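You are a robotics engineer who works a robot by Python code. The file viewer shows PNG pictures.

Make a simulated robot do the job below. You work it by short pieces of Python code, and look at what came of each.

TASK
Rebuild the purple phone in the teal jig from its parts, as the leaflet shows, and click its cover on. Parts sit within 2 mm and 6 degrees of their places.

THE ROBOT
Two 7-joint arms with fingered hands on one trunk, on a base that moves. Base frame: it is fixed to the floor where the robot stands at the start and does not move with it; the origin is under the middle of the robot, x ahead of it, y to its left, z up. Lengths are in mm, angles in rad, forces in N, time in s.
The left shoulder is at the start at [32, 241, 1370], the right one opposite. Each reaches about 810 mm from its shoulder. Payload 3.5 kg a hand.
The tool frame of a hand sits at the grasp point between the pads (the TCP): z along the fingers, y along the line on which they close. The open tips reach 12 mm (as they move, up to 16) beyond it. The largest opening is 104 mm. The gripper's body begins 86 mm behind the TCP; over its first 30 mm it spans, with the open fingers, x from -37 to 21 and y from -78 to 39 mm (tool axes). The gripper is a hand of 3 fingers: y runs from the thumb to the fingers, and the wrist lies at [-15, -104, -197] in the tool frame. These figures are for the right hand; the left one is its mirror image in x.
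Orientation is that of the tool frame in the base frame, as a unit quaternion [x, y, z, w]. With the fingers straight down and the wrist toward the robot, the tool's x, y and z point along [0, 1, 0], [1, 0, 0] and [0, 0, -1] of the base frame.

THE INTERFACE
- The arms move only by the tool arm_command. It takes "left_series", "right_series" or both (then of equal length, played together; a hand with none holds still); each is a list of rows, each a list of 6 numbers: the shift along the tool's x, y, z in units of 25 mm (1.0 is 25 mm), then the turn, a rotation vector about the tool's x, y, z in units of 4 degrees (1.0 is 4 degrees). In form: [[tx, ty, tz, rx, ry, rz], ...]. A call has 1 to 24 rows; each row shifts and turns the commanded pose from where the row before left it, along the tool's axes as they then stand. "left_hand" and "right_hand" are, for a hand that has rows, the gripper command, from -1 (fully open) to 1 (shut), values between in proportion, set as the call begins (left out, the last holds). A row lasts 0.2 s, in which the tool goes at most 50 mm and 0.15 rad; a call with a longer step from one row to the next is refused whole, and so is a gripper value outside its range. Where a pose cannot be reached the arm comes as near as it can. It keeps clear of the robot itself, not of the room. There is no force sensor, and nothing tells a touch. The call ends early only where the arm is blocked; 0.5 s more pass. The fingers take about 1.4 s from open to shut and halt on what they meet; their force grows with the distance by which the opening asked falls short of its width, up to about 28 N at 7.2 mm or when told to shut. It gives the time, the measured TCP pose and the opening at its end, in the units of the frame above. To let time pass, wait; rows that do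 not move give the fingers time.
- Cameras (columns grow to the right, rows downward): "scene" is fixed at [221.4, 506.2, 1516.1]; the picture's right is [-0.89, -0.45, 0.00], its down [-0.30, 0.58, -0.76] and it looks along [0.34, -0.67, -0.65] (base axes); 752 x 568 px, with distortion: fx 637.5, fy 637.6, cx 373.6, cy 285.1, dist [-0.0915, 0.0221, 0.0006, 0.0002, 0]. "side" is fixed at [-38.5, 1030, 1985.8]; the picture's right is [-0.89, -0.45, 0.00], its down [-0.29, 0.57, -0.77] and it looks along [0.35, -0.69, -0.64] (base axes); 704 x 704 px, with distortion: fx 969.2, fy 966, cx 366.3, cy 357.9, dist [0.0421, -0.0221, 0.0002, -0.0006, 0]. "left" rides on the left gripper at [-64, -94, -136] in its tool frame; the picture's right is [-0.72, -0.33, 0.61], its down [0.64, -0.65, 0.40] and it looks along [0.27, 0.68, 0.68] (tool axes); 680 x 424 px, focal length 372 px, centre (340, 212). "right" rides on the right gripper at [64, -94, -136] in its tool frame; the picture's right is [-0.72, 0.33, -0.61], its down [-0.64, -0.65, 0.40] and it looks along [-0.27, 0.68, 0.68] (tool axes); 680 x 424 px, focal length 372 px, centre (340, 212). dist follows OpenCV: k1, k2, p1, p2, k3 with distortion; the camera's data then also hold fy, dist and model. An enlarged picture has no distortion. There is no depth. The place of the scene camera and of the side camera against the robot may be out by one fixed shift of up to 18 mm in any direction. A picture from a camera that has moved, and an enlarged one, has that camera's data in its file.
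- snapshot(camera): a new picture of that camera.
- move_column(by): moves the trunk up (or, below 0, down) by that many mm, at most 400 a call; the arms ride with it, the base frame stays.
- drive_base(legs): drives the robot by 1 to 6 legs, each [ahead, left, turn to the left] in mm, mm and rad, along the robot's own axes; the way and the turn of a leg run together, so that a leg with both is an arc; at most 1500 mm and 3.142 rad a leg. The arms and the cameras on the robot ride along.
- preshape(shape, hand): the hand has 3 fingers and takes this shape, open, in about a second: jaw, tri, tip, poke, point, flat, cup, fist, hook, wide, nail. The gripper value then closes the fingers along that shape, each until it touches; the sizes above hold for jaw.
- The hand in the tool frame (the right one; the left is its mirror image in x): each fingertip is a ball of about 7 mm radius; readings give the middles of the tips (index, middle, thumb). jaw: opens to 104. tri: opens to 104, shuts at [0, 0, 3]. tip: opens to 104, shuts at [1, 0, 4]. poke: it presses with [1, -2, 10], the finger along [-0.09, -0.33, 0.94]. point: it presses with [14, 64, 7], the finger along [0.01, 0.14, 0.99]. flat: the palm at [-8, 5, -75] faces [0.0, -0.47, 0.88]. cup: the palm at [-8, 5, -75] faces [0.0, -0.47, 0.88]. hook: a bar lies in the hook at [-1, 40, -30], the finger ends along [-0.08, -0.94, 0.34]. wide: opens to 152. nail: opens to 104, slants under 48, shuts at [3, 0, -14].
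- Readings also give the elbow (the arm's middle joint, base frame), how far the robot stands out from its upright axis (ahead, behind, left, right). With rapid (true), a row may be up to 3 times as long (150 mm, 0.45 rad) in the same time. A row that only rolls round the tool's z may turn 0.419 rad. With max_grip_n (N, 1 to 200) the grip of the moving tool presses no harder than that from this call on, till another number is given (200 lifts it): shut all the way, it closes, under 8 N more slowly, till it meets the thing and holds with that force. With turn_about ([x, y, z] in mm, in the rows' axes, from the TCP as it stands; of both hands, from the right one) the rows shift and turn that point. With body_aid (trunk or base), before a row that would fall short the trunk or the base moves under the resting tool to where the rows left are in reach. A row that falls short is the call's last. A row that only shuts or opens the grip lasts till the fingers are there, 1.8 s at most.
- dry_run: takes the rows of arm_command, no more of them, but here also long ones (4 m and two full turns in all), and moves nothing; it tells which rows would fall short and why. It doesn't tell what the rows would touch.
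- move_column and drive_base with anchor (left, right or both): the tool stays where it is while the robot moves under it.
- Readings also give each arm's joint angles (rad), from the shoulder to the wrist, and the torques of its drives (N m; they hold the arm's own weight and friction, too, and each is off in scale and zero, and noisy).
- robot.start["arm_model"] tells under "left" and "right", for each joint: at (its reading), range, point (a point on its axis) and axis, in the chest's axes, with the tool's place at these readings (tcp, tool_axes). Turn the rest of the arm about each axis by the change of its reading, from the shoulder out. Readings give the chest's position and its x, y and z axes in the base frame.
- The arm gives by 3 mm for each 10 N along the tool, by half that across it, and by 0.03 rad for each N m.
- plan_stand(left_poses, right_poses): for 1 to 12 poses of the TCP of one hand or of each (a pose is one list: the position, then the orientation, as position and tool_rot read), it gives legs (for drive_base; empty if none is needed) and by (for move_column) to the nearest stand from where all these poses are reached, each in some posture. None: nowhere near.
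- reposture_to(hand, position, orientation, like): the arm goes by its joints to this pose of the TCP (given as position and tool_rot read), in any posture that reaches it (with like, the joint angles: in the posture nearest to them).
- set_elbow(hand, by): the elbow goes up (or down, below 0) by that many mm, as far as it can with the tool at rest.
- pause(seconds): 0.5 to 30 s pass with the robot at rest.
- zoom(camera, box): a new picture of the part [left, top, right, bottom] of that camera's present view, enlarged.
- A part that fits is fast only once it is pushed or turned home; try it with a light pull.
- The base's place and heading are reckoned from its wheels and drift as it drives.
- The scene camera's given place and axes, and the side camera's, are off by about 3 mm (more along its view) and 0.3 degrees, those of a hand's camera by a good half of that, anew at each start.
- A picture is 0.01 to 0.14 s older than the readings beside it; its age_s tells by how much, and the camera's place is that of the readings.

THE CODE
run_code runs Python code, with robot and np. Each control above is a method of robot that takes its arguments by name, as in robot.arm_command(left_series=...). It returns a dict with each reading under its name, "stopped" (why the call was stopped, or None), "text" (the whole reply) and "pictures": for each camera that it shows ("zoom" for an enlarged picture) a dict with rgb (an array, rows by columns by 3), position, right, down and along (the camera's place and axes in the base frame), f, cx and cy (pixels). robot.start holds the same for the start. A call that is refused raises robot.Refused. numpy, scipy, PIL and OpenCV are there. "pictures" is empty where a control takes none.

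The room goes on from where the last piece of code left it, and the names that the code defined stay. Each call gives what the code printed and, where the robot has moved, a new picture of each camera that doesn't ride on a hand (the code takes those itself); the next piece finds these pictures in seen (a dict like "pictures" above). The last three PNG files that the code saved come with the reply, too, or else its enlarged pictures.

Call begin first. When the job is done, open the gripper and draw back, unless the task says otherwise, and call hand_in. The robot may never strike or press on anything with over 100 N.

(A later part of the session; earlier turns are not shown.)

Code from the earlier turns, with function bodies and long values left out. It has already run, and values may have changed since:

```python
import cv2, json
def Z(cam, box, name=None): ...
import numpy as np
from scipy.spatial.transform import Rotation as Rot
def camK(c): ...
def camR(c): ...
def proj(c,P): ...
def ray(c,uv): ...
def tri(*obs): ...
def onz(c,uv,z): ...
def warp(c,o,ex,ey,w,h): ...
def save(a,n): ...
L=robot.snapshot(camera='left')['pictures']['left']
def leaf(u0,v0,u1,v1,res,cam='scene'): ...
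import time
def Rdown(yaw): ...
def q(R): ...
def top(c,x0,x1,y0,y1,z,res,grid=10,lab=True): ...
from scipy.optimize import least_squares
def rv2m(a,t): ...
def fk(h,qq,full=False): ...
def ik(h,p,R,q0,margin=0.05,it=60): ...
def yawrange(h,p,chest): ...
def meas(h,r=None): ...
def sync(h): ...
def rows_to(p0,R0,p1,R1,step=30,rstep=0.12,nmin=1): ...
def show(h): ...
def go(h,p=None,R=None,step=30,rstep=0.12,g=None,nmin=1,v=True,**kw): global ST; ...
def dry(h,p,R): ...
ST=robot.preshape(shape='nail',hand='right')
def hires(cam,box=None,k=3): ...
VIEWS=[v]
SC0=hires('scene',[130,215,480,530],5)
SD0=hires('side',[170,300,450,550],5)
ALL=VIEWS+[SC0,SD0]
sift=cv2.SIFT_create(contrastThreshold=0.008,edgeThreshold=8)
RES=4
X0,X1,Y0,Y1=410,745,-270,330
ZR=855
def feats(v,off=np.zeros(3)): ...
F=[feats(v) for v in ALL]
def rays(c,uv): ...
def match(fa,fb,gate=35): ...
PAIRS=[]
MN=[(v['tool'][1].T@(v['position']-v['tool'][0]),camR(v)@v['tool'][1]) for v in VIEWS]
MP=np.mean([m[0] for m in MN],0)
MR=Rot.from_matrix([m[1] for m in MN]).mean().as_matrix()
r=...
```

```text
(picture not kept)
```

```python
cm=[([565,-100,960],0),([470,-200,920],0),([470,-60,910],0),([480,20,910],0),([580,-200,915],0),([600,0,915],0),([540,-120,910],45),([560,80,910],45),([580,-130,910],90),([540,40,910],90),([660,-100,915],90)]
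for v,(p,y) in zip(VIEWS,cm): v['cmd']=(np.array(p,float),Rdown(y))
# tracks
par={}
def find(x):
    while par.setdefault(x,x)!=x:
        par[x]=par[par[x]];x=par[x]
    return x
for a,b,i,j in PAIRS:
    for ii,jj in zip(i,j): par[find((a,ii))]=find((b,jj))
from collections import defaultdict
tr=defaultdict(list)
for x in list(par): tr[find(x)].append(x)
TR_=[t for t in tr.values() if len({a for a,_ in t})==len(t) and len(t)>=3]
print(len(TR_))
ov=np.array([a for t in TR_ for a,_ in t]);ot=np.array([k for k,t in enumerate(TR_) for _ in t])
ouv=np.array([F[a]['uv'][i] for t in TR_ for a,i in t]);osz=np.array([F[a]['sz'][i] for t in TR_ for a,i in t])
P0=np.array([v['position'] for v in ALL]);R0=np.array([camR(v) for v in ALL])
ff=np.array([v['f'] for v in ALL]);cc=np.array([[v['cx'],v['cy']] for v in ALL])
n=len(ALL)
def camsof(x):
    d=x[:6*n].reshape(n,6); fs=np.ones(n);fs[:n-2]+=x[6*n]*1e-3;fs[n-2]+=x[6*n+1]*1e-3;fs[n-1]+=x[6*n+2]*1e-3
    return P0+d[:,:3],R0@Rot.from_rotvec(d[:,3:]*1e-3).as_matrix().transpose(0,2,1),fs
def resid(x,w,full=False):
    Pc,Rc,fs=camsof(x)
    d=np.c_[(ouv-cc[ov])/(ff*fs)[ov,None],np.ones(len(ov))]
    d=np.einsum('nij,ni->nj',Rc[ov],d);d/=np.linalg.norm(d,axis=1)[:,None]
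    M=(np.eye(3)-d[:,:,None]*d[:,None,:])*(w**2)[:,None,None]
    A=np.zeros((len(TR_),3,3));b=np.zeros((len(TR_),3))
    np.add.at(A,ot,M);np.add.at(b,ot,np.einsum('nij,nj->ni',M,Pc[ov]))
    X=np.linalg.solve(A+1e-9*np.eye(3),b[...,None])[...,0]
    e=np.cross(d,X[ot]-Pc[ov])
    if full: return e,X
    dd=x[:6*n].reshape(n,6)
    pri=np.r_[(dd[:n-2,:3]/2).ravel(),(dd[:n-2,3:]/5).ravel(),(dd[n-2:,:3]/15).ravel(),(dd[n-2:,3:]/8).ravel(),x[6*n:]/3]
    return np.r_[(e*w[:,None]).ravel(),pri]
x=np.zeros(6*n+3);w=np.ones(len(ov))
for s in (2,1,0.4,0.2,0.1,0.08,0.08):
    x=least_squares(resid,x,args=(w,),max_nfev=6).x
    e,X=resid(x,w,True);en=np.linalg.norm(e,axis=1)
    w=1/max(s,0.15)/(1+(en/s/1.5)**2)
    print(s,np.median(en),(en<0.3).mean())
print(x[:6*n].reshape(n,6),x[6*n:])
Pc,Rc,fs=camsof(x)
```

```text
1089
2 0.25087241011907 0.5774038461538461
1 0.049826052534261984 0.9221153846153847
0.4 0.04310428612723695 0.9382211538461539
0.2 0.04020647168872525 0.9449519230769231
0.1 0.037796472821304314 0.9454326923076923
0.08 0.0333848699475717 0.942548076923077
0.08 0.031006143459309715 0.9420673076923077
[[  1.12   0.34   0.48  -1.97  -1.19   0.41]
 [ -0.08   1.03   0.3    0.19  -1.78   2.55]
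 [  1.12   0.46  -0.41  -1.03  -2.54  -2.23]
 [  0.57   0.85   0.23   1.3   -1.28   1.78]
 [ -0.41   1.54  -0.43   0.27  -0.57  -0.51]
 [  1.04  -0.27  -0.5   -0.89  -0.71   0.09]
 [ -1.     1.03   0.63   1.01   1.81   1.22]
 [ -0.12  -1.43   0.09   0.21  -0.45   1.07]
 [ -0.44  -1.11   0.81   3.53   1.96  -0.92]
 [ -0.93  -1.98  -0.14  -0.95   1.08  -0.24]
 [ -0.93  -0.25  -0.53   2.49   2.28  -0.37]
 [  1.95  -4.36 -13.48  -0.97   1.05   4.71]
 [  1.36  -7.11 -16.92  -2.64   3.67   1.42]] [-0.24  0.1   0.54]
at 42 s; pictures: none, as the robot has not moved
```

```python
def handeye(T,Pc,Rc):
    # world similarity (t,r,s) + mount
    def f(y,full=False):
        Rw=Rot.from_rotvec(y[3:6]*1e-3).as_matrix();s=1+y[6]*1e-3;c0=np.array([550,0,860.])
        Rm=Rot.from_rotvec(y[10:13]*1e-3).as_matrix()@MR;pm=MP+y[7:10]
        ep=[];er=[]
        for (p,R),pc,rc in zip(T,Pc,Rc):
            pc2=c0+s*Rw@(pc-c0)+y[:3];rc2=rc@Rw.T
            Rt=rc2.T@Rm; pt=pc2-Rt@pm
            ep.append(pt-p);er.append(Rot.from_matrix(Rt@R.T).as_rotvec()*1e3)
        if full:return np.array(ep),np.array(er)
        return np.r_[np.ravel(ep)/0.7,np.ravel(er)/2,y[7:10]/2,y[10:13]/3]
    y=least_squares(f,np.zeros(13)).x
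    return y,*f(y,True)
for nm,T in (('cmd',[v['cmd'] for v in VIEWS]),('read',[v['tool'] for v in VIEWS]),('cam',[(v['position']-camR(v).T@MR@MP,camR(v).T@MR) for v in VIEWS])):
    y,ep,er=handeye(T,Pc,Rc); print(nm,y,'\n',ep.std(0),er.std(0))
    if nm!='cam':print(np.c_[ep,er])
```

```text
cmd [-3.48  3.59 -1.61 -1.46 -0.62 -1.05  3.66  3.56 -1.06 -0.04 -2.   -1.46  1.15] 
 [0.88 0.62 0.63] [1.78 1.39 1.71]
[[ 0.37  0.47 -0.34 -0.51  0.26  1.07]
 [-0.73  0.49  0.11  1.62 -2.11  2.78]
 [ 1.34 -0.1  -0.56 -0.59 -0.34  0.55]
 [ 0.85 -0.22 -0.13  0.    0.3   0.85]
 [-0.2  -0.54  0.05  1.91  1.72  2.36]
 [-1.87  0.02 -0.57 -2.22  1.01 -0.72]
 [ 1.1   0.6   0.32 -0.18 -2.39  0.61]
 [-0.56 -0.02  1.54 -1.38 -0.25 -3.01]
 [-0.12 -1.    0.68  3.16 -1.   -0.53]
 [-0.43  1.15 -0.65 -3.16  0.47 -2.05]
 [ 0.25 -0.84 -0.46  1.13  2.34 -1.54]]
read [-2.62  3.28 -0.61  1.1  -0.45  1.51  3.58  3.54 -1.1  -0.02 -2.72  0.18 -0.03] 
 [0.49 0.43 0.58] [0.33 1.18 0.94]
[[-0.83 -0.55 -0.25 -0.05  0.21  0.5 ]
 [ 0.23  0.74  0.16  0.68 -0.75 -0.63]
 [-0.06 -0.13 -0.45 -0.13 -0.39 -0.03]
 [ 0.24 -0.14 -0.32  0.47  0.24  0.28]
 [-0.05  0.61  0.48 -0.46  1.66  1.8 ]
 [ 1.06 -0.3   0.08 -0.34 -0.46 -1.29]
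 [-0.26 -0.22  0.97 -0.02 -1.26  1.51]
 [-0.54 -0.01  0.19 -0.14 -1.72 -0.26]
 [ 0.18 -0.29 -0.7  -0.04 -0.93 -0.29]
 [-0.36  0.64  0.81 -0.37  0.53  0.2 ]
 [ 0.38 -0.35 -0.98 -0.09  2.42 -1.28]]
cam [-0.59  1.32 -0.97  0.98 -1.25  1.61  5.54  1.48 -0.87  0.02 -2.97 -0.36  0.19] 
 [0.53 0.63 0.48] [1.31 0.81 1.28]
at 42 s; pictures: none, as the robot has not moved
```

```python
y,ep,er=handeye([v['tool'] for v in VIEWS],Pc,Rc)
Rw=Rot.from_rotvec(y[3:6]*1e-3).as_matrix();s=1+y[6]*1e-3;c0=np.array([550,0,860.])
MOUNT={'right':(MP+y[7:10],Rot.from_rotvec(y[10:13]*1e-3).as_matrix()@MR)}
def setpose(v,p,R):
    v.setdefault('raw',(v['position'].copy(),camR(v)))
    v['position']=np.array(p);v['right'],v['down'],v['along']=R
for v,pc,rc in zip(ALL,Pc,Rc): setpose(v,c0+s*Rw@(pc-c0)+y[:3],rc@Rw.T)
e,X=resid(x,w,True);en=np.linalg.norm(e,axis=1)
XW=c0+s*(X-c0)@Rw.T+y[:3]
mx=np.zeros(len(X));np.maximum.at(mx,ot,en);good=mx<0.25
FIX={'scene':(SC0['position'],camR(SC0)),'side':(SD0['position'],camR(SD0))}
print(FIX,MOUNT,good.sum())
def zs(nm,x0,x1,y0,y1):
    m=good&(XW[:,0]>x0)&(XW[:,0]<x1)&(XW[:,1]>y0)&(XW[:,1]<y1)
    print(nm,m.sum(),np.percentile(XW[m,2],[10,25,50,75,90]) if m.any() else '')
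    return m
m=zs('wood mid',540,556,-250,170); m|=zs('wood front',415,436,-250,170);m|=zs('wood l',420,620,176,188)
m&=np.abs(XW[:,2]-np.median(XW[m,2]))<1
print(np.linalg.lstsq(np.c_[XW[m,0]-500,XW[m,1],np.ones(m.sum())],XW[m,2],rcond=None)[0]*[1e3,1e3,1])
zs('batt label',690,730,-95,-30);zs('blue',575,625,-42,-3);zs('green',575,628,-98,-72);zs('bay',475,525,-215,-130);zs('copper',578,622,65,100);zs('spk',570,640,-158,-130)
def zscan(views,x0,x1,y0,y1,zz,res=8):
    out=[]
    for z in zz:
        G=[cv2.cvtColor(top(v,x0,x1,y0,y1,z,res,0),cv2.COLOR_RGB2GRAY).astype(np.float32) for v in views]
        G=[cv2.GaussianBlur(g,(0,0),1)-cv2.GaussianBlur(g,(0,0),4) for g in G]
        G=[g/np.linalg.norm(g) for g in G]
        out.append(np.mean([(G[i]*G[j]).sum() for i in range(len(G)) for j in range(i)]))
    return np.array(out)
save(top(VIEWS[8],455,550,-260,-75,858,7,10),'a.png')
save(top(SC0,455,550,-260,-75,858,7,10),'b.png')
```

```text
{'scene': (array([ 218.51,  505.71, 1504.72]), array([[-0.89, -0.46,  0.  ],
       [-0.3 ,  0.58, -0.76],
       [ 0.35, -0.67, -0.65]])), 'side': (array([ -43.92, 1027.71, 1973.11]), array([[-0.89, -0.45,  0.  ],
       [-0.29,  0.57, -0.77],
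       [ 0.35, -0.69, -0.64]]))} {'right': (array([  65.97,  -95.1 , -134.77]), array([[-0.72,  0.33, -0.61],
       [-0.64, -0.65,  0.41],
       [-0.27,  0.69,  0.68]]))} 911
wood mid 24 [848.14 848.18 848.23 848.28 848.32]
wood front 21 [848.11 848.17 848.24 848.31 848.35]
wood l 8 [848.04 848.08 848.1  848.13 848.22]
[ -0.03  -0.6  848.24]
batt label 107 [864.47 864.5  864.58 864.62 864.68]
blue 87 [861.33 861.39 861.42 861.46 861.57]
green 56 [861.32 861.41 861.44 861.48 861.61]
bay 4 [862.42 862.44 862.53 862.62 862.65]
copper 7 [854.91 858.11 861.93 863.42 864.02]
spk 9 [860.69 863.26 863.32 863.36 863.38]
at 42 s; pictures: a.png, b.png
```

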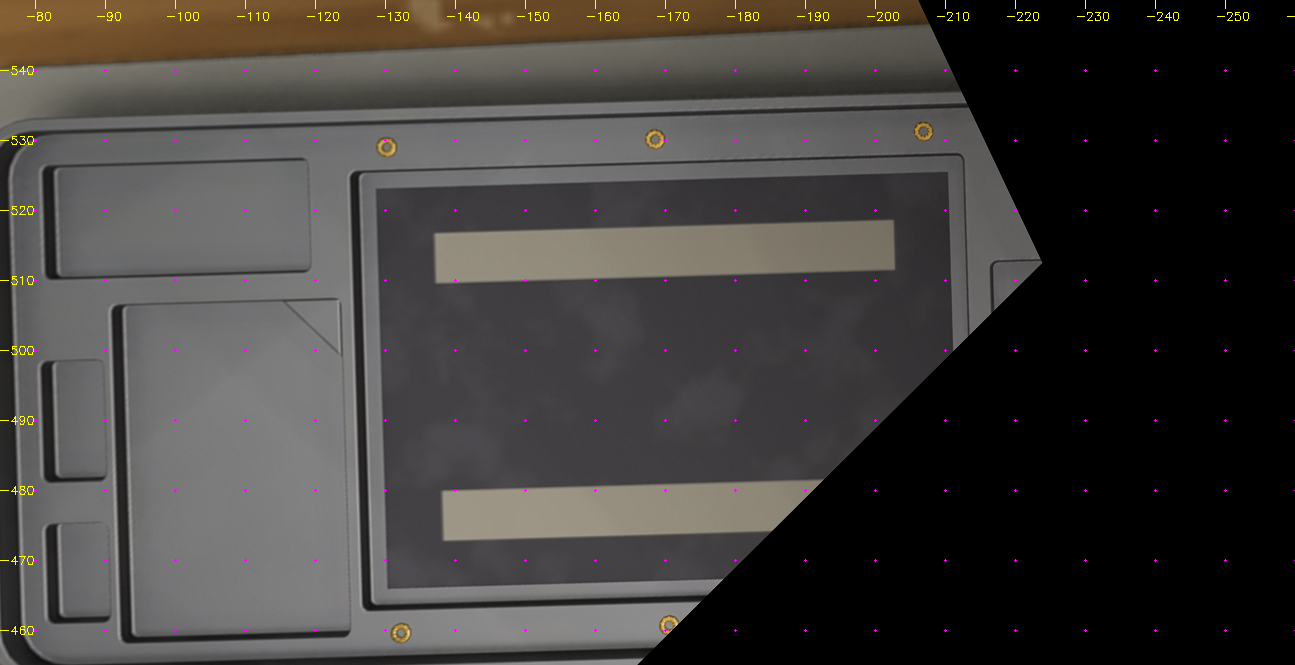

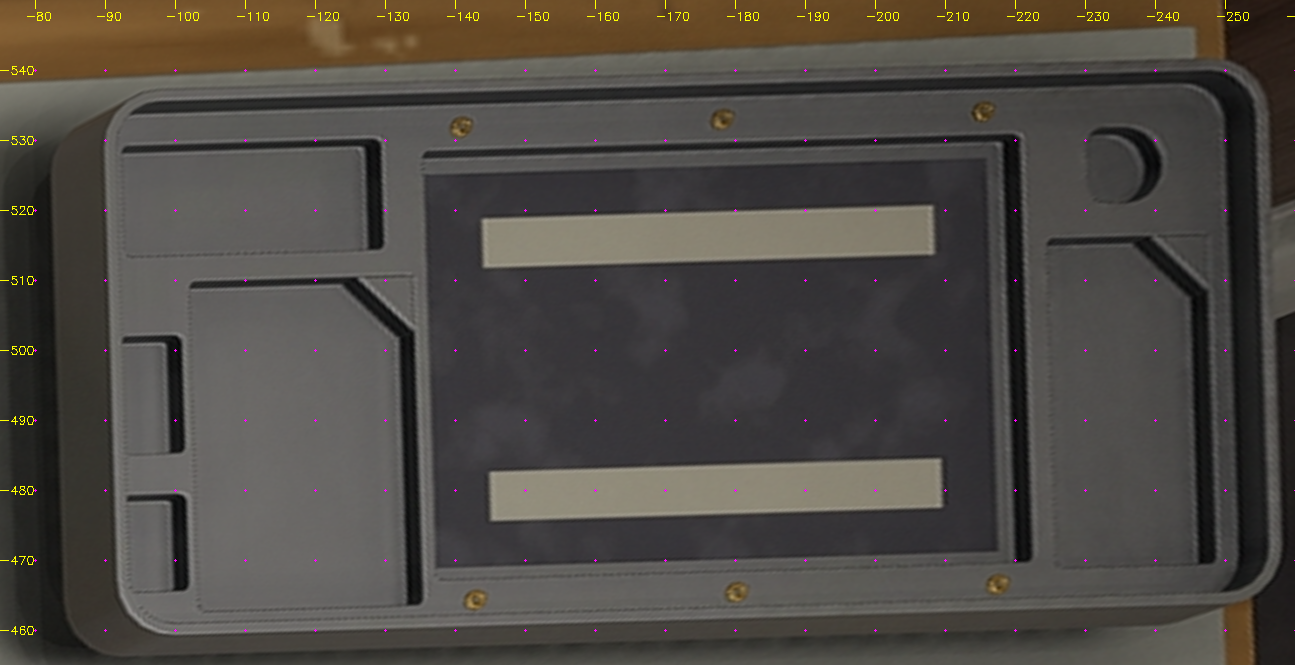

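```python
def tt(z,*obs):
    return tri(*[(v,proj(v,np.array([x,y,z],float))) for v,x,y in obs])
print('boss',tt(858,(VIEWS[8],529.0,-130.2),(SC0,531.9,-140.8)))
for nm,vs,b,zz in (('rim',[VIEWS[8],SC0,VIEWS[1]],(528,540,-110,-80),np.arange(860,873,0.5)),('jigtop',[VIEWS[9],SC0,VIEWS[3]],(520,542,75,100),np.arange(852,872,0.5))):
    sc=zscan(vs,*b,zz);print(nm,zz[sc.argmax()],np.c_[zz,sc].T)
save(np.vstack([top(v,455,545,-255,-75,868.5,6,10) for v in (VIEWS[1],SC0)]),'a.png')
save(np.vstack([top(v,428,545,-45,165,862,5,10) for v in (VIEWS[9],SC0)]),'b.png')
```

```text
boss (array([ 528.5 , -133.81,  864.99]), array([0.01, 0.01]))
rim 868.5 [[860.   860.5  861.   861.5  862.   862.5  863.   863.5  864.   864.5  865.   865.5  866.   866.5  867.   867.5  868.   868.5  869.   869.5  870.
  870.5  871.   871.5  872.   872.5 ]
 [ -0.06  -0.06  -0.05  -0.01   0.09   0.05  -0.1   -0.16  -0.23  -0.15   0.21   0.3    0.06  -0.11  -0.07   0.09   0.36   0.52   0.04  -0.21  -0.18
   -0.18  -0.09  -0.01  -0.09  -0.14]]
jigtop 860.5 [[852.   852.5  853.   853.5  854.   854.5  855.   855.5  856.   856.5  857.   857.5  858.   858.5  859.   859.5  860.   860.5  861.   861.5  862.
  862.5  863.   863.5  864.   864.5  865.   865.5  866.   866.5  867.   867.5  868.   868.5  869.   869.5  870.   870.5  871.   871.5 ]
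 [  0.05  -0.01  -0.07  -0.11  -0.08  -0.03   0.04   0.13   0.23   0.24   0.13   0.01  -0.06  -0.03   0.1    0.3    0.52   0.64   0.51   0.29   0.14
    0.09   0.03   0.01   0.02   0.01  -0.01  -0.05  -0.09  -0.1   -0.1   -0.11  -0.13  -0.12  -0.12  -0.12  -0.11  -0.11  -0.1   -0.09]]
at 42 s; pictures: a.png, b.png
```

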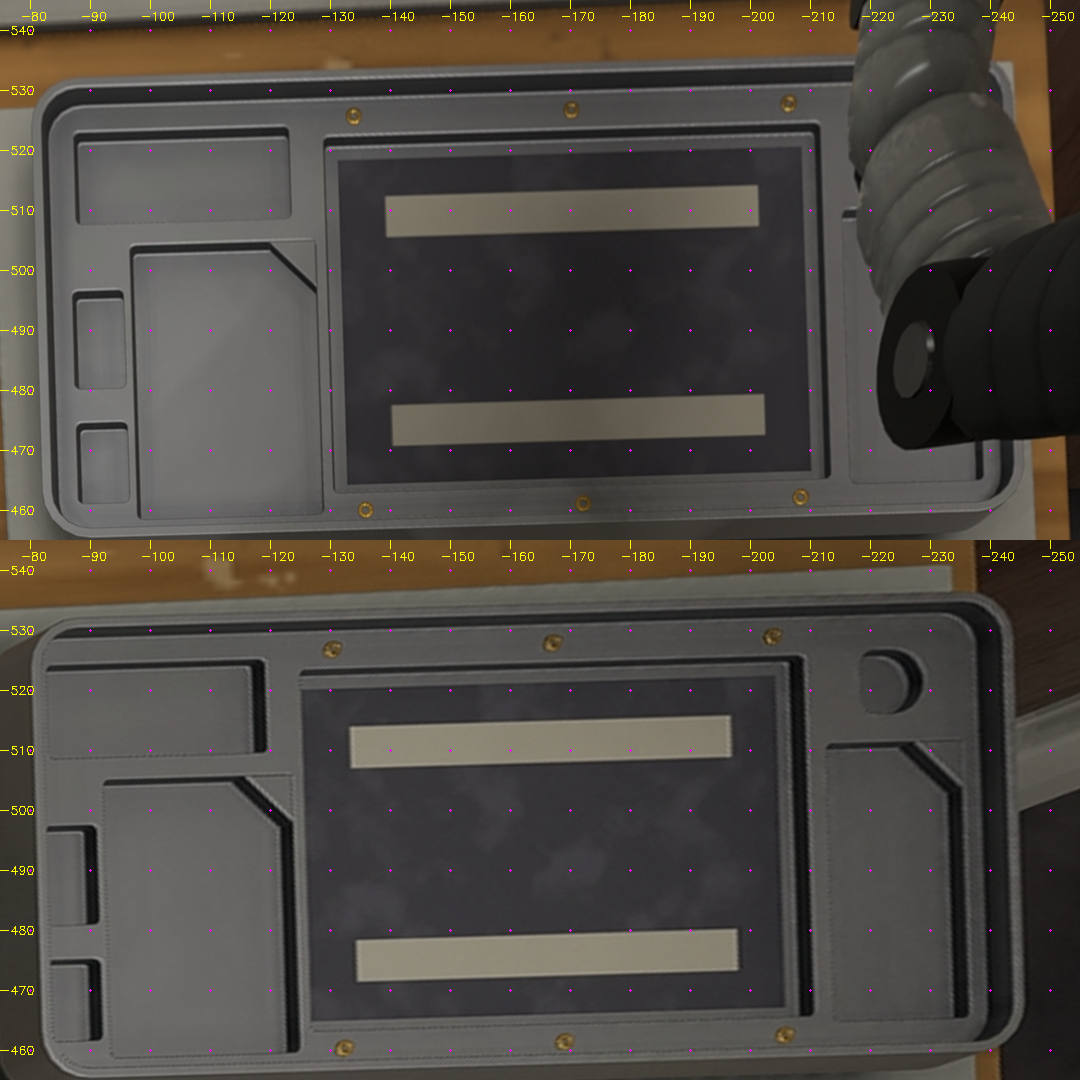

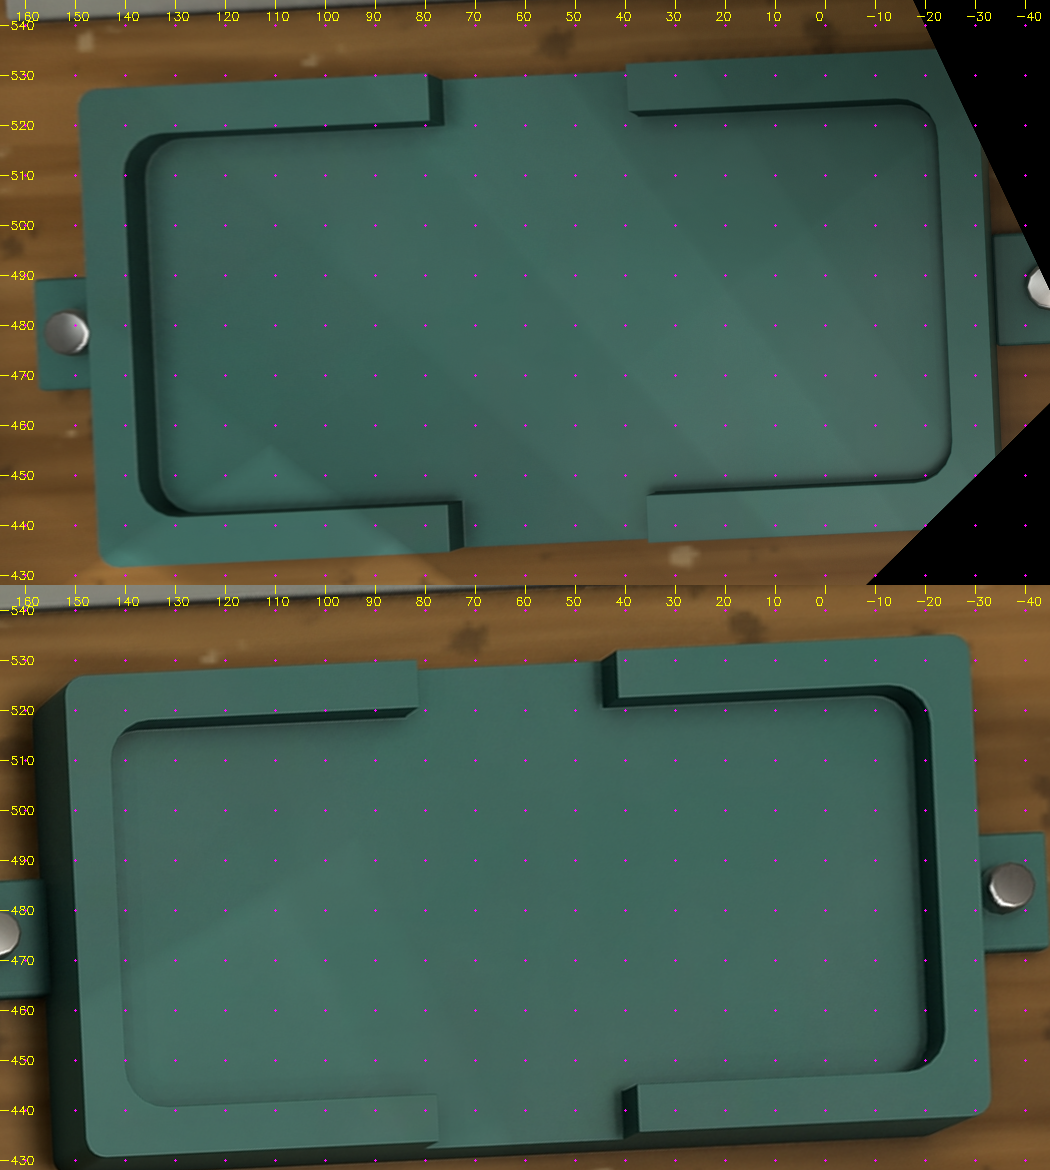

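```python
from scipy.optimize import minimize
from scipy.ndimage import map_coordinates
def Rz(d): return Rot.from_euler('z',d,degrees=True).as_matrix()
def prep(v):
    if 'fl' not in v: v['fl']=cv2.GaussianBlur(v['rgb'].astype(np.float32),(0,0),0.7)
    return v['fl']
def samp(v,P):
    uv=proj(v,P).astype(np.float32); sh=uv.shape[:-1]; uv=uv.reshape(-1,2)
    im=prep(v)
    o=np.stack([map_coordinates(im[...,k],[uv[:,1],uv[:,0]],order=1,cval=np.nan) for k in range(3)],-1)
    return o.reshape(*sh,3)
def rectpts(r,cut=0.15,n=24):
    cx,cy,yw,lx,ly,z=r[:6];t=np.linspace(-1,1,n)
    c=min(lx,ly)*cut
    a=t*(lx/2-c);b=t*(ly/2-c);o=np.ones(n)
    P=np.array([np.c_[o*lx/2,b,0*o],np.c_[-o*lx/2,b,0*o],np.c_[a,o*ly/2,0*o],np.c_[a,-o*ly/2,0*o]])
    N=np.array([[1,0,0],[-1,0,0],[0,1,0],[0,-1,0.]])
    R=Rz(yw)
    if len(r)>6: R=Rot.from_rotvec([r[6],r[7],0],degrees=True).as_matrix()@R
    return P@R.T+[cx,cy,z],N@R.T
def fitrect(views,r0,free='xyalwz',cut=0.15,ds=(0.6,0.25),cap=40):
    r=np.array(r0,float);idx=['xyalwzpq'.index(k) for k in free]
    sc=np.array([1,1,57/max(r[3],r[4])*2,1,1,1,57/r[4]*2,57/r[3]*2])[idx]
    for d in ds:
        def f(u):
            rr=r.copy();rr[idx]+=u*sc;P,N=rectpts(rr,cut);s=0
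            Q=P[None]+np.array([-d,-d/2,d/2,d])[:,None,None,None]*N[None,:,None,:]
            for v in views:
                I=samp(v,Q);g=np.nan_to_num(np.linalg.norm((I[0]+I[1]-I[2]-I[3])/2,axis=-1))
                s+=np.log1p(g/cap*3).mean()
            return -s
        u=minimize(f,np.zeros(len(idx)),method='Nelder-Mead',options=dict(initial_simplex=np.vstack([np.zeros(len(idx)),np.eye(len(idx))*d]),xatol=0.01,fatol=1e-4)).x
        r[idx]+=u*sc
    return r
def over(v,r,res=8,m=4,extra=(),grid=0,box=None):
    cx,cy,yw,lx,ly,z=r[:6]
    e=np.abs(Rz(yw)[:2,:2])@[lx/2,ly/2]+m
    x0,x1,y0,y1=(cx-e[0],cx+e[0],cy-e[1],cy+e[1]) if box is None else box
    im=top(v,x0,x1,y0,y1,z,res,grid)
    for k,rr in enumerate((r,*extra)):
        P=rectpts(rr,0,max(8,int(max(rr[3],rr[4])*res/10)))[0].reshape(-1,3)
        P=v['position']+(P-v['position'])*((z-v['position'][2])/(P[:,2]-v['position'][2]))[:,None]
        for p in P: cv2.circle(im,(int(round((y1-p[1])*res)),int(round((x1-p[0])*res))),1,(255,0,0) if k==0 else (0,255,255),-1)
    return im
def stack(ims,ax=0):
    h=max(i.shape[0] for i in ims);w=max(i.shape[1] for i in ims)
    return np.concatenate([np.pad(i,((0,(h-i.shape[0]) if ax==1 else 3),(0,(w-i.shape[1]) if ax==0 else 3),(0,0))) for i in ims],ax)
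JO=fitrect([VIEWS[9],SC0,VIEWS[3]],[483.3,58.5,2.7,96,182,860.4]);print('jig outer',JO)
JI=fitrect([VIEWS[9],SC0,VIEWS[3]],[*JO[:3],77.5,164,860.4],'xyalw');print('jig inner',JI)
FR=fitrect([VIEWS[1],SC0,VIEWS[8]],[496,-163,1.5,76.5,163,868.4]);print('frame',FR)
save(stack([over(v,JI,5,12,[JO]) for v in (VIEWS[9],SC0)]),'a.png')
save(stack([over(v,FR,6) for v in (VIEWS[1],SC0)]),'b.png')
```

```text
jig outer [483.59  58.45   2.71  96.67 181.46 860.5 ]
jig inner [483.54  58.43   2.7   77.69 164.47 860.4 ]
frame [ 495.98 -162.9     1.69   76.67  163.65  868.51]
at 42 s; pictures: a.png, b.png
```

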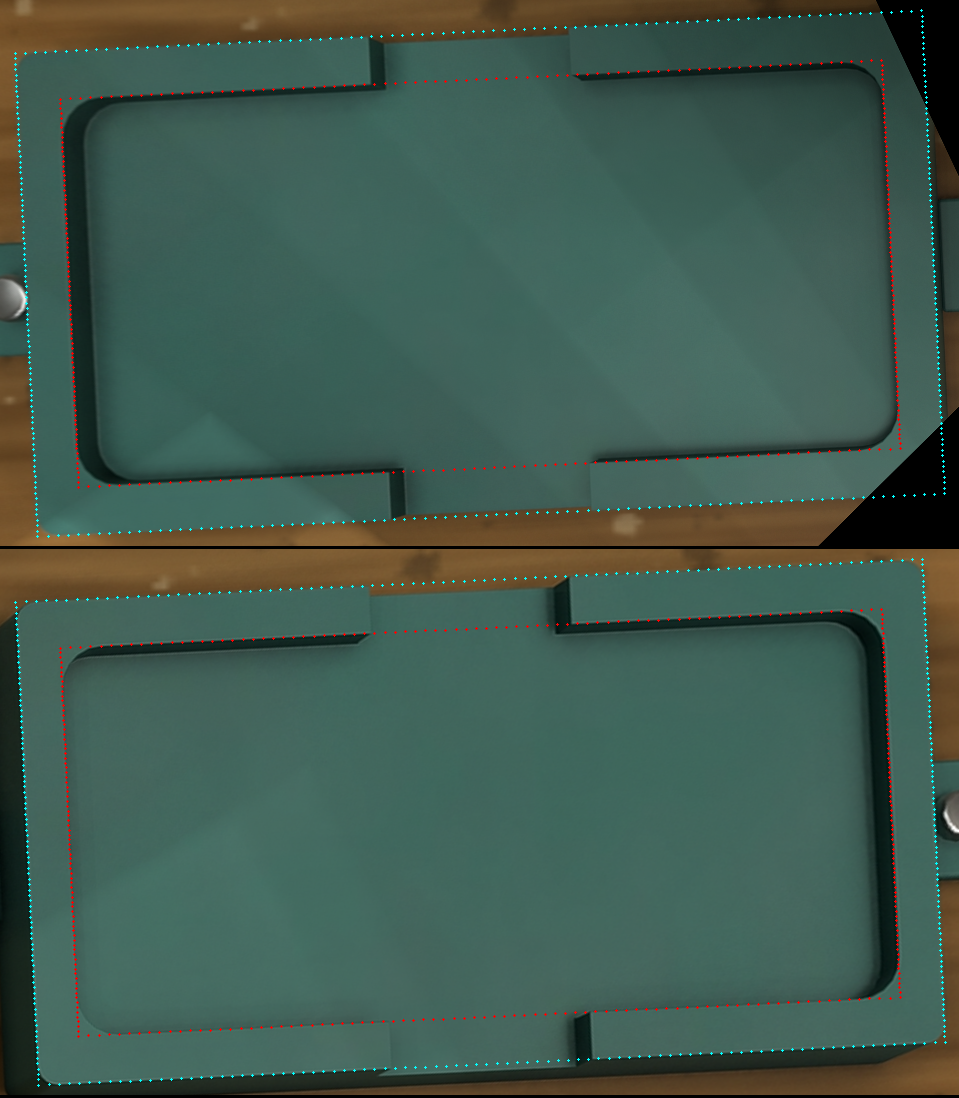

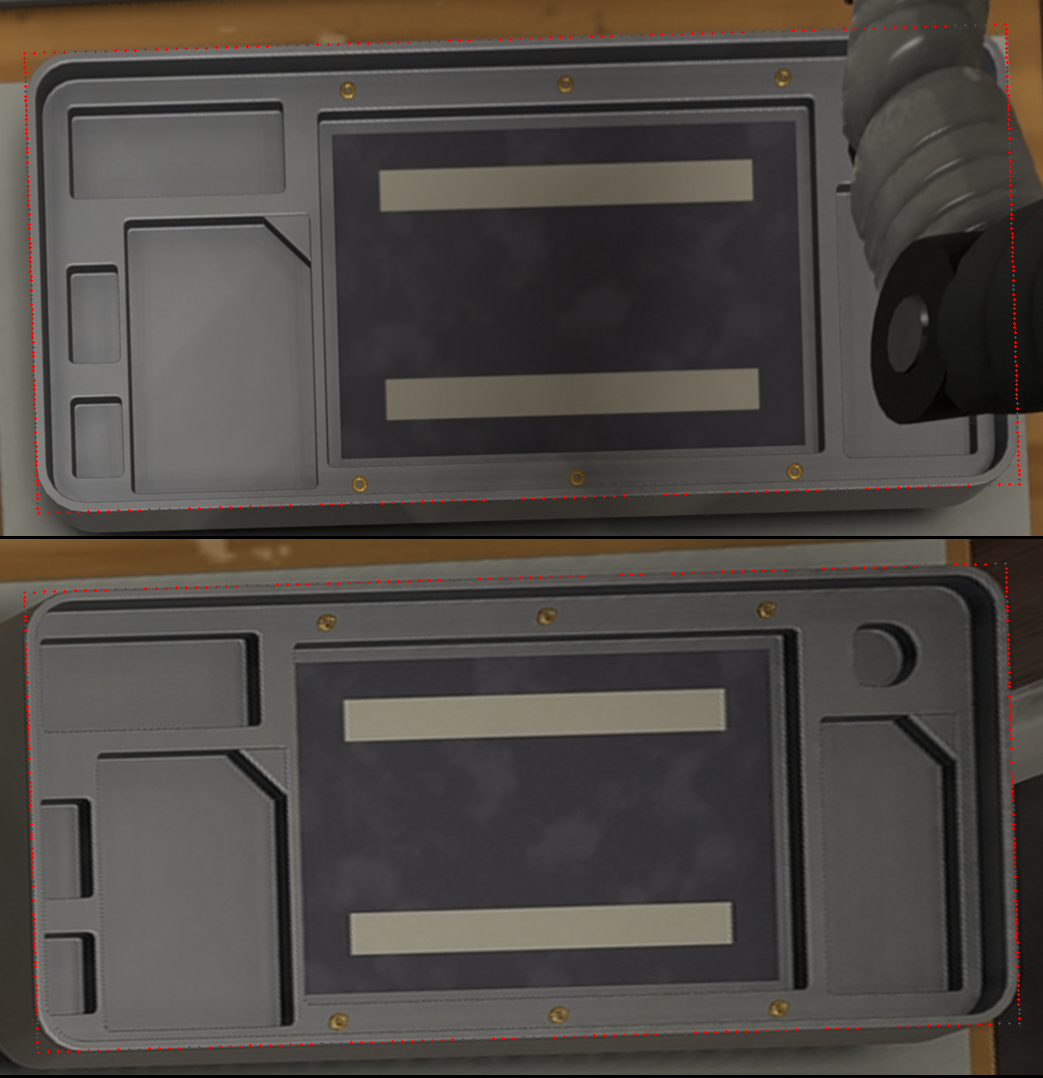

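```python
ZT=848.2;WB=(405,760,-262,330);WR=4
def woodmap(v,box=WB):
    im=top(v,*box,ZT,WR,0); f=cv2.GaussianBlur(im,(0,0),1).astype(np.float32)+1
    m=(f[...,0]/f[...,2]>1.45)&(f[...,0]/f[...,1]>1.1)&(f[...,0]/f[...,1]<1.95)&(f[...,0]>35)
    xx=box[1]-np.arange(m.shape[0])[:,None]/WR;yy=box[3]-np.arange(m.shape[1])[None,:]/WR
    m&=~((xx>552-0.045*yy)&(yy<168)&(yy>-245)); m&=xx>419-0.045*yy; m&=yy>-245; m&=~((yy>190)&(yy<245)&(xx>470)&(xx<620))
    m=cv2.morphologyEx(m.astype(np.uint8),cv2.MORPH_OPEN,np.ones((5,5),np.uint8))
    m=cv2.erode(m,np.ones((11,11),np.uint8)).astype(np.float32)
    g=np.log(im.astype(np.float32).mean(2)+5)
    def nb(s): return cv2.GaussianBlur(g*m,(0,0),s)/np.maximum(cv2.GaussianBlur(m,(0,0),s),1e-3)
    return (nb(1.6)-nb(8))*m,m
acc=0;wsum=0
for v in ALL[:-1]:
    b,m=woodmap(v);m=cv2.erode(m,np.ones((5,5),np.uint8));acc=acc+b*m;wsum=wsum+m
WREF=acc/np.maximum(wsum,1);WM=wsum>0
def initpose(v):
    if v['cam'] in FIX: setpose(v,*FIX[v['cam']]);return v
    pm,Rm=MOUNT[v['cam']];p,R=v['tool'];setpose(v,p+R@pm,Rm@R.T);return v
def loc(v,verbose=True,sp=1.5,sr=4):
    p0=v['position'].copy();R0=camR(v)
    b,m=woodmap(v);mm=(cv2.erode(m,np.ones((9,9),np.uint8))>0)&WM
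    mm[1::2]=False;mm[:,1::2]=False
    ii,jj=np.nonzero(mm)
    if len(ii)<1500: print('loc: too little wood',len(ii));return v
    if len(ii)>25000: k=np.random.RandomState(0).choice(len(ii),25000,False);ii,jj=ii[k],jj[k]
    P=np.c_[WB[1]-ii/WR,WB[3]-jj/WR,np.full(len(ii),ZT)];u=np.zeros(6)
    for sg in (5,2,0):
        bb=cv2.GaussianBlur(b,(0,0),sg) if sg else b; rf=(cv2.GaussianBlur(WREF,(0,0),sg) if sg else WREF)[ii,jj]
        gain=np.clip(bb[ii,jj].std()/rf.std(),0.6,1.5);sd=rf.std()*0.3
        def f(u):
            d=(P-p0-u[:3])@Rot.from_rotvec(u[3:]*1e-3).as_matrix()
            Q=p0+d*((ZT-p0[2])/d[:,2])[:,None]
            e=map_coordinates(bb,[(WB[1]-Q[:,0])*WR,(WB[3]-Q[:,1])*WR],order=1)/gain-rf
            return np.r_[np.arcsinh(e/sd)/6,u[:3]/sp,u[3:]/sr]
        def jac(u):
            return np.stack([(f(u+d)-f(u-d))/0.2 for d in np.eye(6)*0.1],1)
        o=least_squares(f,u,jac,max_nfev=12);u=o.x
    e=np.sinh(o.fun[:-6]*6)*sd;cc_=np.corrcoef(e+rf,rf)[0,1]
    setpose(v,p0+u[:3],R0@Rot.from_rotvec(u[3:]*1e-3).as_matrix().T)
    if verbose: print('loc',v['cam'],len(ii),'corr %.2f'%cc_,u)
    return v
def toolof(v):
    pm,Rm=MOUNT[v['cam']];Rt=camR(v).T@Rm;return v['position']-Rt@pm,Rt
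t=time.time()
for v in VIEWS[1:]:
    v2=loc(initpose(dict(v)));print('   diff to BA tool',toolof(v2)[0]-toolof(v)[0])
print(time.time()-t)
save(np.clip(128+WREF*800,0,255).astype(np.uint8)[::2,::2],'a.png')
```

```text
loc right 21681 corr 0.97 [ 0.67  0.36  0.36  2.1   1.61 -0.28]
   diff to BA tool [ 0.21 -0.12 -0.1 ]
loc right 22318 corr 0.94 [-0.08  0.14 -0.47 -0.62 -0.25 -0.52]
   diff to BA tool [-0.02  0.14  0.04]
loc right 19364 corr 0.97 [ 0.21 -0.11 -0.23  0.23  0.15 -0.06]
   diff to BA tool [-0.05  0.05  0.06]
loc right 5386 corr 0.98 [-0.24  0.4   0.46  0.25  0.19  1.41]
   diff to BA tool [-0.13 -0.04 -0.05]
loc right 10701 corr 0.94 [ 0.94 -0.09  0.12 -0.71 -0.71 -1.17]
   diff to BA tool [-0.1   0.    0.16]
loc right 24863 corr 0.97 [ 0.02 -0.74  1.01  1.04  0.83  2.22]
   diff to BA tool [ 0.12 -0.12 -0.04]
loc right 25000 corr 0.97 [-0.83  0.07 -0.03 -0.16 -1.91 -0.36]
   diff to BA tool [-0.03  0.02 -0.01]
loc right 25000 corr 0.94 [ 0.08 -0.37 -0.75  0.08 -0.91 -0.11]
   diff to BA tool [ 0.03 -0.07  0.02]
loc right 25000 corr 0.95 [-0.17  0.66  0.82 -0.16  0.81  0.38]
   diff to BA tool [ 0.05  0.02 -0.06]
loc right 25000 corr 0.94 [ 0.63 -0.41 -1.03  0.63  3.01 -1.3 ]
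   diff to BA tool [-0.03 -0.06 -0.19]
43.56254696846008
at 42 s; pictures: a.png
```

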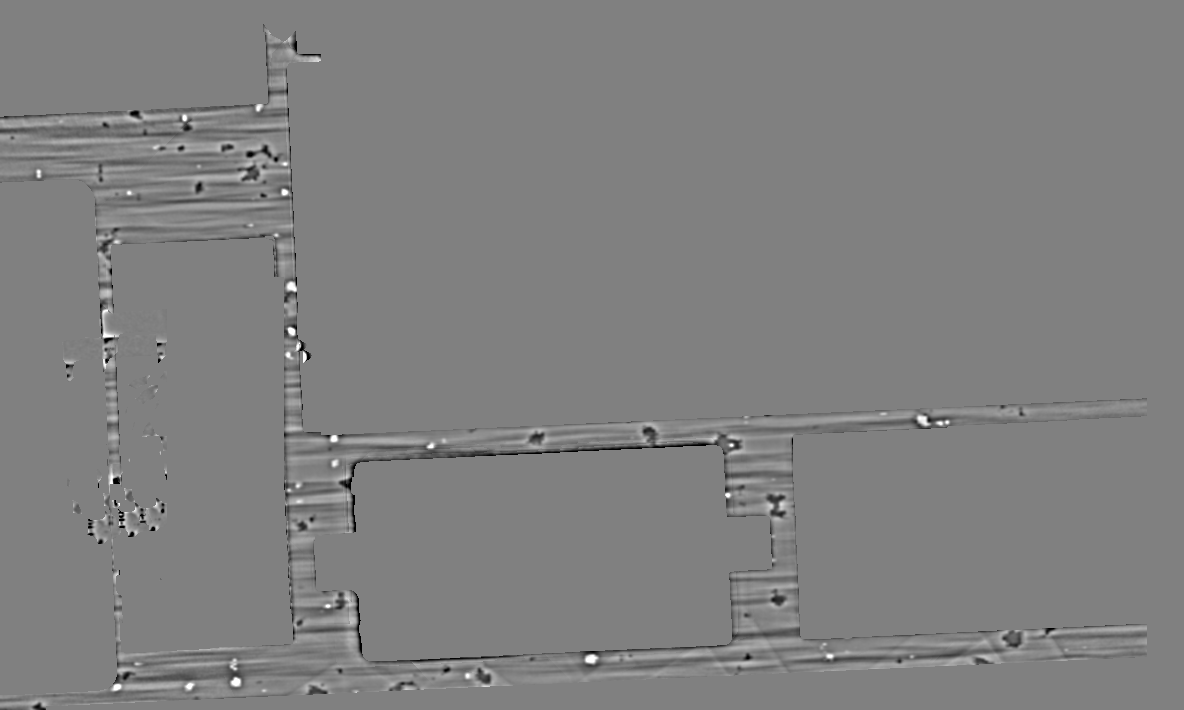

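```python
xx=WB[1]-np.arange(WM.shape[0])[:,None]/WR;yy=WB[3]-np.arange(WM.shape[1])[None,:]/WR
WM&=~((yy>240)&(yy<310)&(xx>470)&(xx<625));WM&=~((yy>168)&(yy<181)&(xx>575)&(xx<595));WM&=~(xx>730)
MOUNT['left']=(np.array([-64,-94,-136.]),camR(L)@meas('left',robot.start)[1])
def chest():
    return np.array(ST['chest position']),np.array(ST['chest axes']).T
def ikw(h,p,R,q0=None,margin=0.05):
    c,A=chest();q0=ST[h+'_joint angles'] if q0 is None else q0
    qq,ok=ik(h,A.T@(np.array(p)-c),A.T@R,q0,margin,150)
    P=fk(h,qq,True)[2]@A.T+c
    return qq,ok,P
def campose(h,cp,tg,pix,roll):
    pm,Rm=MOUNT[h];d=Rm.T@np.array([(pix[0]-340)/371.7,(pix[1]-212)/371.7,1]);d/=np.linalg.norm(d)
    w_=np.array(tg,float)-cp;w_/=np.linalg.norm(w_)
    # roll 0: tool z as far down as it can be
    R=Rot.align_vectors([w_,[0,0,-1]],[d,[0,0,1]],weights=[1e6,1])[0].as_matrix()
    R=Rot.from_rotvec(w_*np.radians(roll)).as_matrix()@R
    return np.array(cp)-R@pm,R
for roll in (-40,-20,0,20,40):
    p,R=campose('left',np.array([540,330,1020.]),[540,50,1010],(420,110),roll)
    qq,ok,P=ikw('left',p,R);print(roll,p,ok,qq,'elbow',P[3],'wrist',P[5])
for roll in (-40,-20,0,20,40):
    p,R=campose('left',np.array([520,360,1030.]),[484,60,862],(420,130),roll)
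    qq,ok,P=ikw('left',p,R);print(roll,p,ok,qq,'elbow',P[3],'wrist',P[5])
```

```text
-40 [566.48 176.59 935.2 ] True [ 0.7   0.11 -0.01  0.99  1.44 -1.73 -0.81] elbow [ 343.79  364.44 1020.23] wrist [622.11 383.76 998.58]
-20 [591.99 176.09 949.02] True [ 0.71  0.15 -0.07  1.08  1.49 -1.64 -1.05] elbow [ 345.55  373.84 1023.31] wrist [ 625.19  382.7  1028.07]
0 [611.24 175.32 970.74] True [ 0.69  0.19 -0.11  1.22  1.55 -1.54 -1.28] elbow [ 340.39  385.45 1021.47] wrist [ 617.94  381.67 1056.84]
20 [621.89 174.35 997.72] True [ 0.65  0.24 -0.15  1.38  1.6  -1.44 -1.5 ] elbow [ 329.55  399.55 1016.6 ] wrist [ 601.1   380.83 1081.47]
40 [ 622.67  173.32 1026.72] True [ 0.6   0.31 -0.19  1.54  1.67 -1.32 -1.75] elbow [ 314.12  418.29 1011.64] wrist [ 577.28  380.17 1098.77]
-40 [536.04 251.79 890.5 ] True [ 0.66  0.28 -0.17  1.19  1.27 -1.81 -0.77] elbow [ 329.29  409.37 1019.53] wrist [ 608.69  406.53 1034.66]
-20 [557.48 242.3  902.84] True [ 0.68  0.31 -0.24  1.27  1.31 -1.74 -1.02] elbow [ 333.52  415.7  1025.16] wrist [ 610.05  391.76 1060.63]
0 [572.4  230.27 921.13] True [ 0.68  0.34 -0.29  1.39  1.36 -1.67 -1.24] elbow [ 331.71  424.34 1027.14] wrist [ 601.47  378.74 1085.89]
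20 [578.98 217.13 943.18] True [ 0.65  0.38 -0.32  1.53  1.39 -1.6  -1.47] elbow [ 323.94  433.86 1025.18] wrist [ 583.31  368.74 1107.58]
40 [576.44 204.48 966.32] True [ 0.61  0.44 -0.34  1.69  1.44 -1.51 -1.71] elbow [ 311.4   449.6  1023.65] wrist [ 558.34  363.18 1122.91]
at 42 s; pictures: none, as the robot has not moved
```

```python
ST=robot.preshape(shape='fist',hand='left')
p,R=campose('left',np.array([540,330,1020.]),[540,50,1010],(420,110),20)
go('left',[580,330,1020],None); go('left',p,R)
go('right',[540,30,1000],Rdown(0))
def view(cam,P=None,rad=60,k=6,l=False):
    if cam in FIX: c=dict(robot.start['pictures'][cam]);c['cam']=cam
    else: c=dict(cam=cam,f=371.7,cx=340,cy=212,tool=meas(cam),position=np.zeros(3),right=[1,0,0],down=[0,1,0],along=[0,0,1])
    initpose(c)
    if P is None: box=None
    else:
        P=np.array(P,float).reshape(-1,3);uv=proj(c,P);r_=rad*c['f']/np.linalg.norm(P.mean(0)-c['position'])
        box=[*(uv.min(0)-r_),*(uv.max(0)+r_)]
    v=initpose(hires(cam,box,k))
    return v
def sideim(v,c,ex,ez,a,b,res,grid=5):
    # plane through c, ex to the right, ez downward; labels relative to c
    o=c+ex*a[0]+ez*b[0];im=warp(v,o,ex/res,ez/res,int((a[1]-a[0])*res),int((b[1]-b[0])*res)).copy()
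    for s in np.arange(np.ceil(a[0]/grid)*grid,a[1],grid):
        u=int(round((s-a[0])*res))
        if s%(2*grid)==0: cv2.putText(im,'%g'%s,(u-10,12),0,0.4,(255,255,0),1)
        for t in np.arange(np.ceil(b[0]/grid)*grid,b[1],grid):
            w_=int(round((t-b[0])*res));cv2.circle(im,(u,w_),1,(255,0,255),-1)
    for t in np.arange(np.ceil(b[0]/grid)*grid,b[1],grid): cv2.putText(im,'%g'%t,(0,int((t-b[0])*res)+4),0,0.4,(255,255,0),1)
    return im
def prof(g,gain=1.8):
    go('right',g=g,v=False,nmin=2);p,R=meas('right')
    v=view('left',p+[0,0,12],45,4)
    im=sideim(v,p+R[:,0]*2,R[:,1],R[:,2],(-55,55),(-40,15),6)
    im=np.clip(im*gain,0,255).astype(np.uint8)
    for t in ST['right_fingertips']: cv2.circle(im,(int((t[1]+55)*6),int((t[2]+40)*6)),42,(0,255,0),1)
    cv2.putText(im,'g=%g w=%g'%(g,ST['right_grip_width']),(40,320),0,0.6,(0,255,255),1)
    return im
ims=[prof(g) for g in (1,0.8,0.55,0.3,0,-0.3)]
save(stack([stack(ims[i:i+2],1) for i in (0,2,4)]),'a.png')
```

```text
left p [ 580.   330.9 1018.9] err [ 0.   0.9 -1.1] rerr [0.01 0.16 0.18] w 96.3 elb [304.5, 433.2, 1010.4] chz 1252.7 stop None
left p [621.2 174.3 998.8] err [-0.69 -0.05  1.08] rerr [-0.15 -0.43 -0.2 ] w 96.3 elb [328.5, 395.8, 1016.8] chz 1252.8 stop None
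right p [ 543.    30.7 1000. ] err [3.  0.7 0. ] rerr [ 0.    0.16 -0.32] w 0.0 elb [363.3, -202.1, 1039.6] chz 1252.8 stop None
at 56 s; pictures: scene, side, a.png
```

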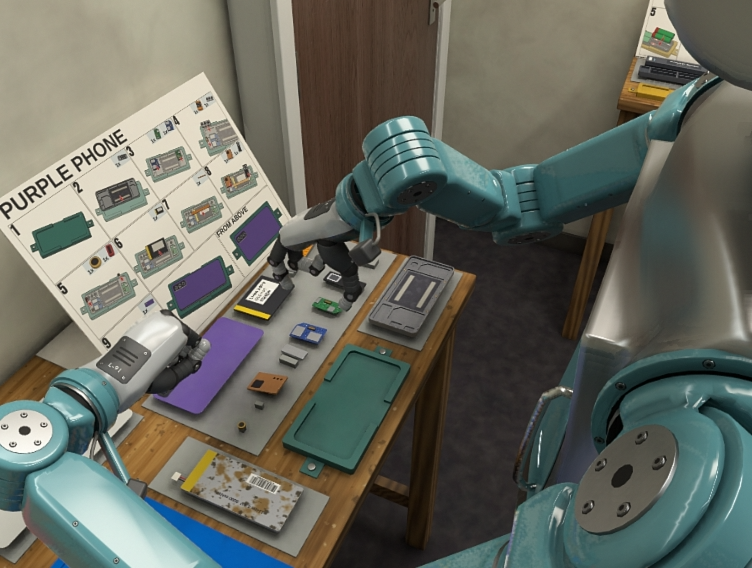

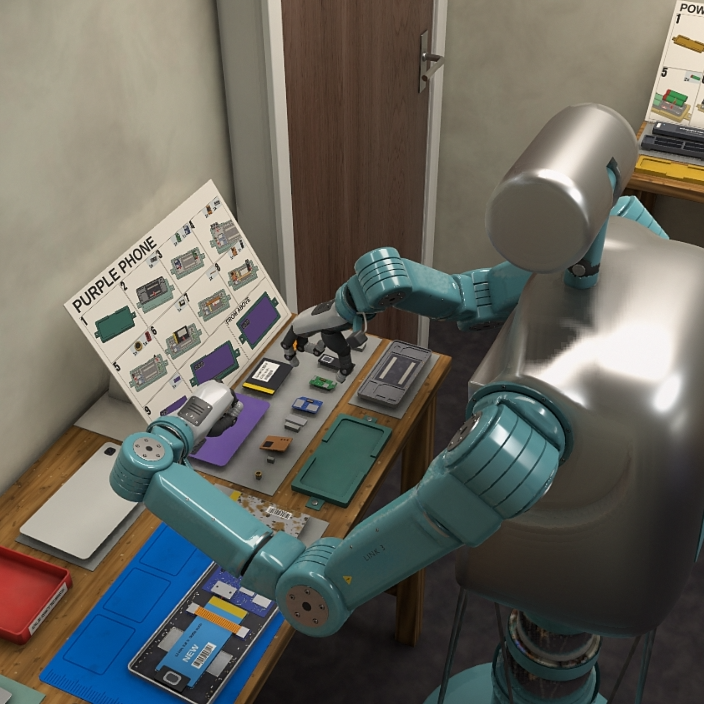

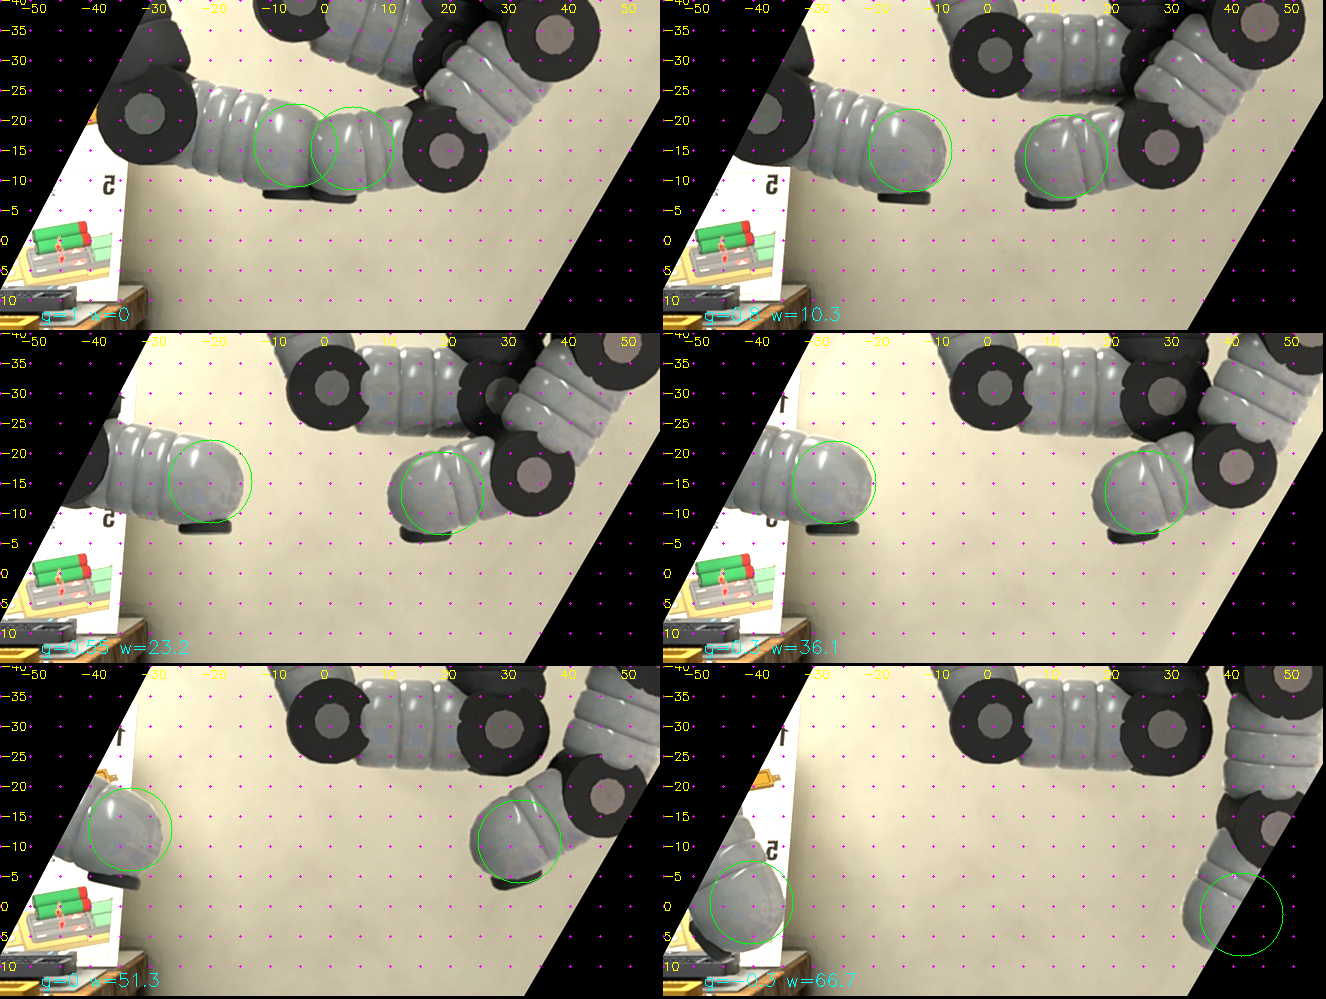

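```python
def prof(g=None,gain=1.8,h='right'):
    if g is not None: go('right',g=g,v=False,nmin=2)
    p,R=meas('right')
    v=view('left',p+[0,0,5],65,3)
    im=sideim(v,p+R[:,0]*2,R[:,1],R[:,2],(-62,62),(-30,18),5)
    im=np.clip(im*gain,0,255).astype(np.uint8)
    for t in ST['right_fingertips']: cv2.circle(im,(int((t[1]+62)*5),int((t[2]+30)*5)),35,(0,255,0),1)
    cv2.putText(im,'%s g=%s w=%g'%(ST['right_shape'],g,ST['right_grip_width']),(140,230),0,0.6,(0,0,255),1)
    print(ST['right_shape'],g,ST['right_grip_width'],ST['right_fingertips'])
    return im
go('right',[545,30,985],Rdown(0))
ims=[]
ST=robot.preshape(shape='jaw',hand='right')
ims+=[prof(g) for g in (-0.75,-0.48,-0.15,0.4)]
ST=robot.preshape(shape='tip',hand='right')
ims+=[prof(g) for g in (0.4,0.8,1)]
ST=robot.preshape(shape='poke',hand='right')
ims+=[prof()]
save(stack([stack(ims[i:i+2],1) for i in (0,2,4,6)]),'a.png')
```

```text
right p [545.1  31.3 984.5] err [ 0.1  1.3 -0.5] rerr [0.16 0.32 0.  ] w 66.8 elb [361.9, -209.0, 1036.9] chz 1252.7 stop None
jaw -0.75 91.5 [[5.6, 53.0, 3.8], [-11.1, 53.1, 4.1], [-0.5, -53.5, 2.9]]
jaw -0.48 76.1 [[6.1, 45.3, 3.6], [-11.4, 46.3, 4.2], [-0.2, -46.6, 3.4]]
jaw -0.15 58.8 [[5.9, 36.9, 4.5], [-10.5, 37.7, 4.4], [-1.2, -37.8, 2.9]]
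jaw 0.4 32.5 [[5.9, 22.0, 4.1], [-11.4, 22.4, 4.4], [0.3, -23.3, 3.0]]
tip 0.4 29.3 [[0.4, 21.4, 3.7], [-8.6, -4.9, -46.8], [-0.5, -23.7, 3.2]]
tip 0.8 10.7 [[1.7, 11.1, 4.0], [-8.6, -4.9, -46.8], [0.8, -13.2, 3.3]]
tip 1 0.0 [[2.3, 3.8, 4.4], [-8.1, -4.2, -50.7], [-2.5, -3.1, 2.1]]
poke None 0.0 [[2.2, 3.4, 4.4], [-9.8, -3.2, -44.2], [12.7, 1.2, -36.4]]
at 70 s; pictures: scene, side, a.png
```

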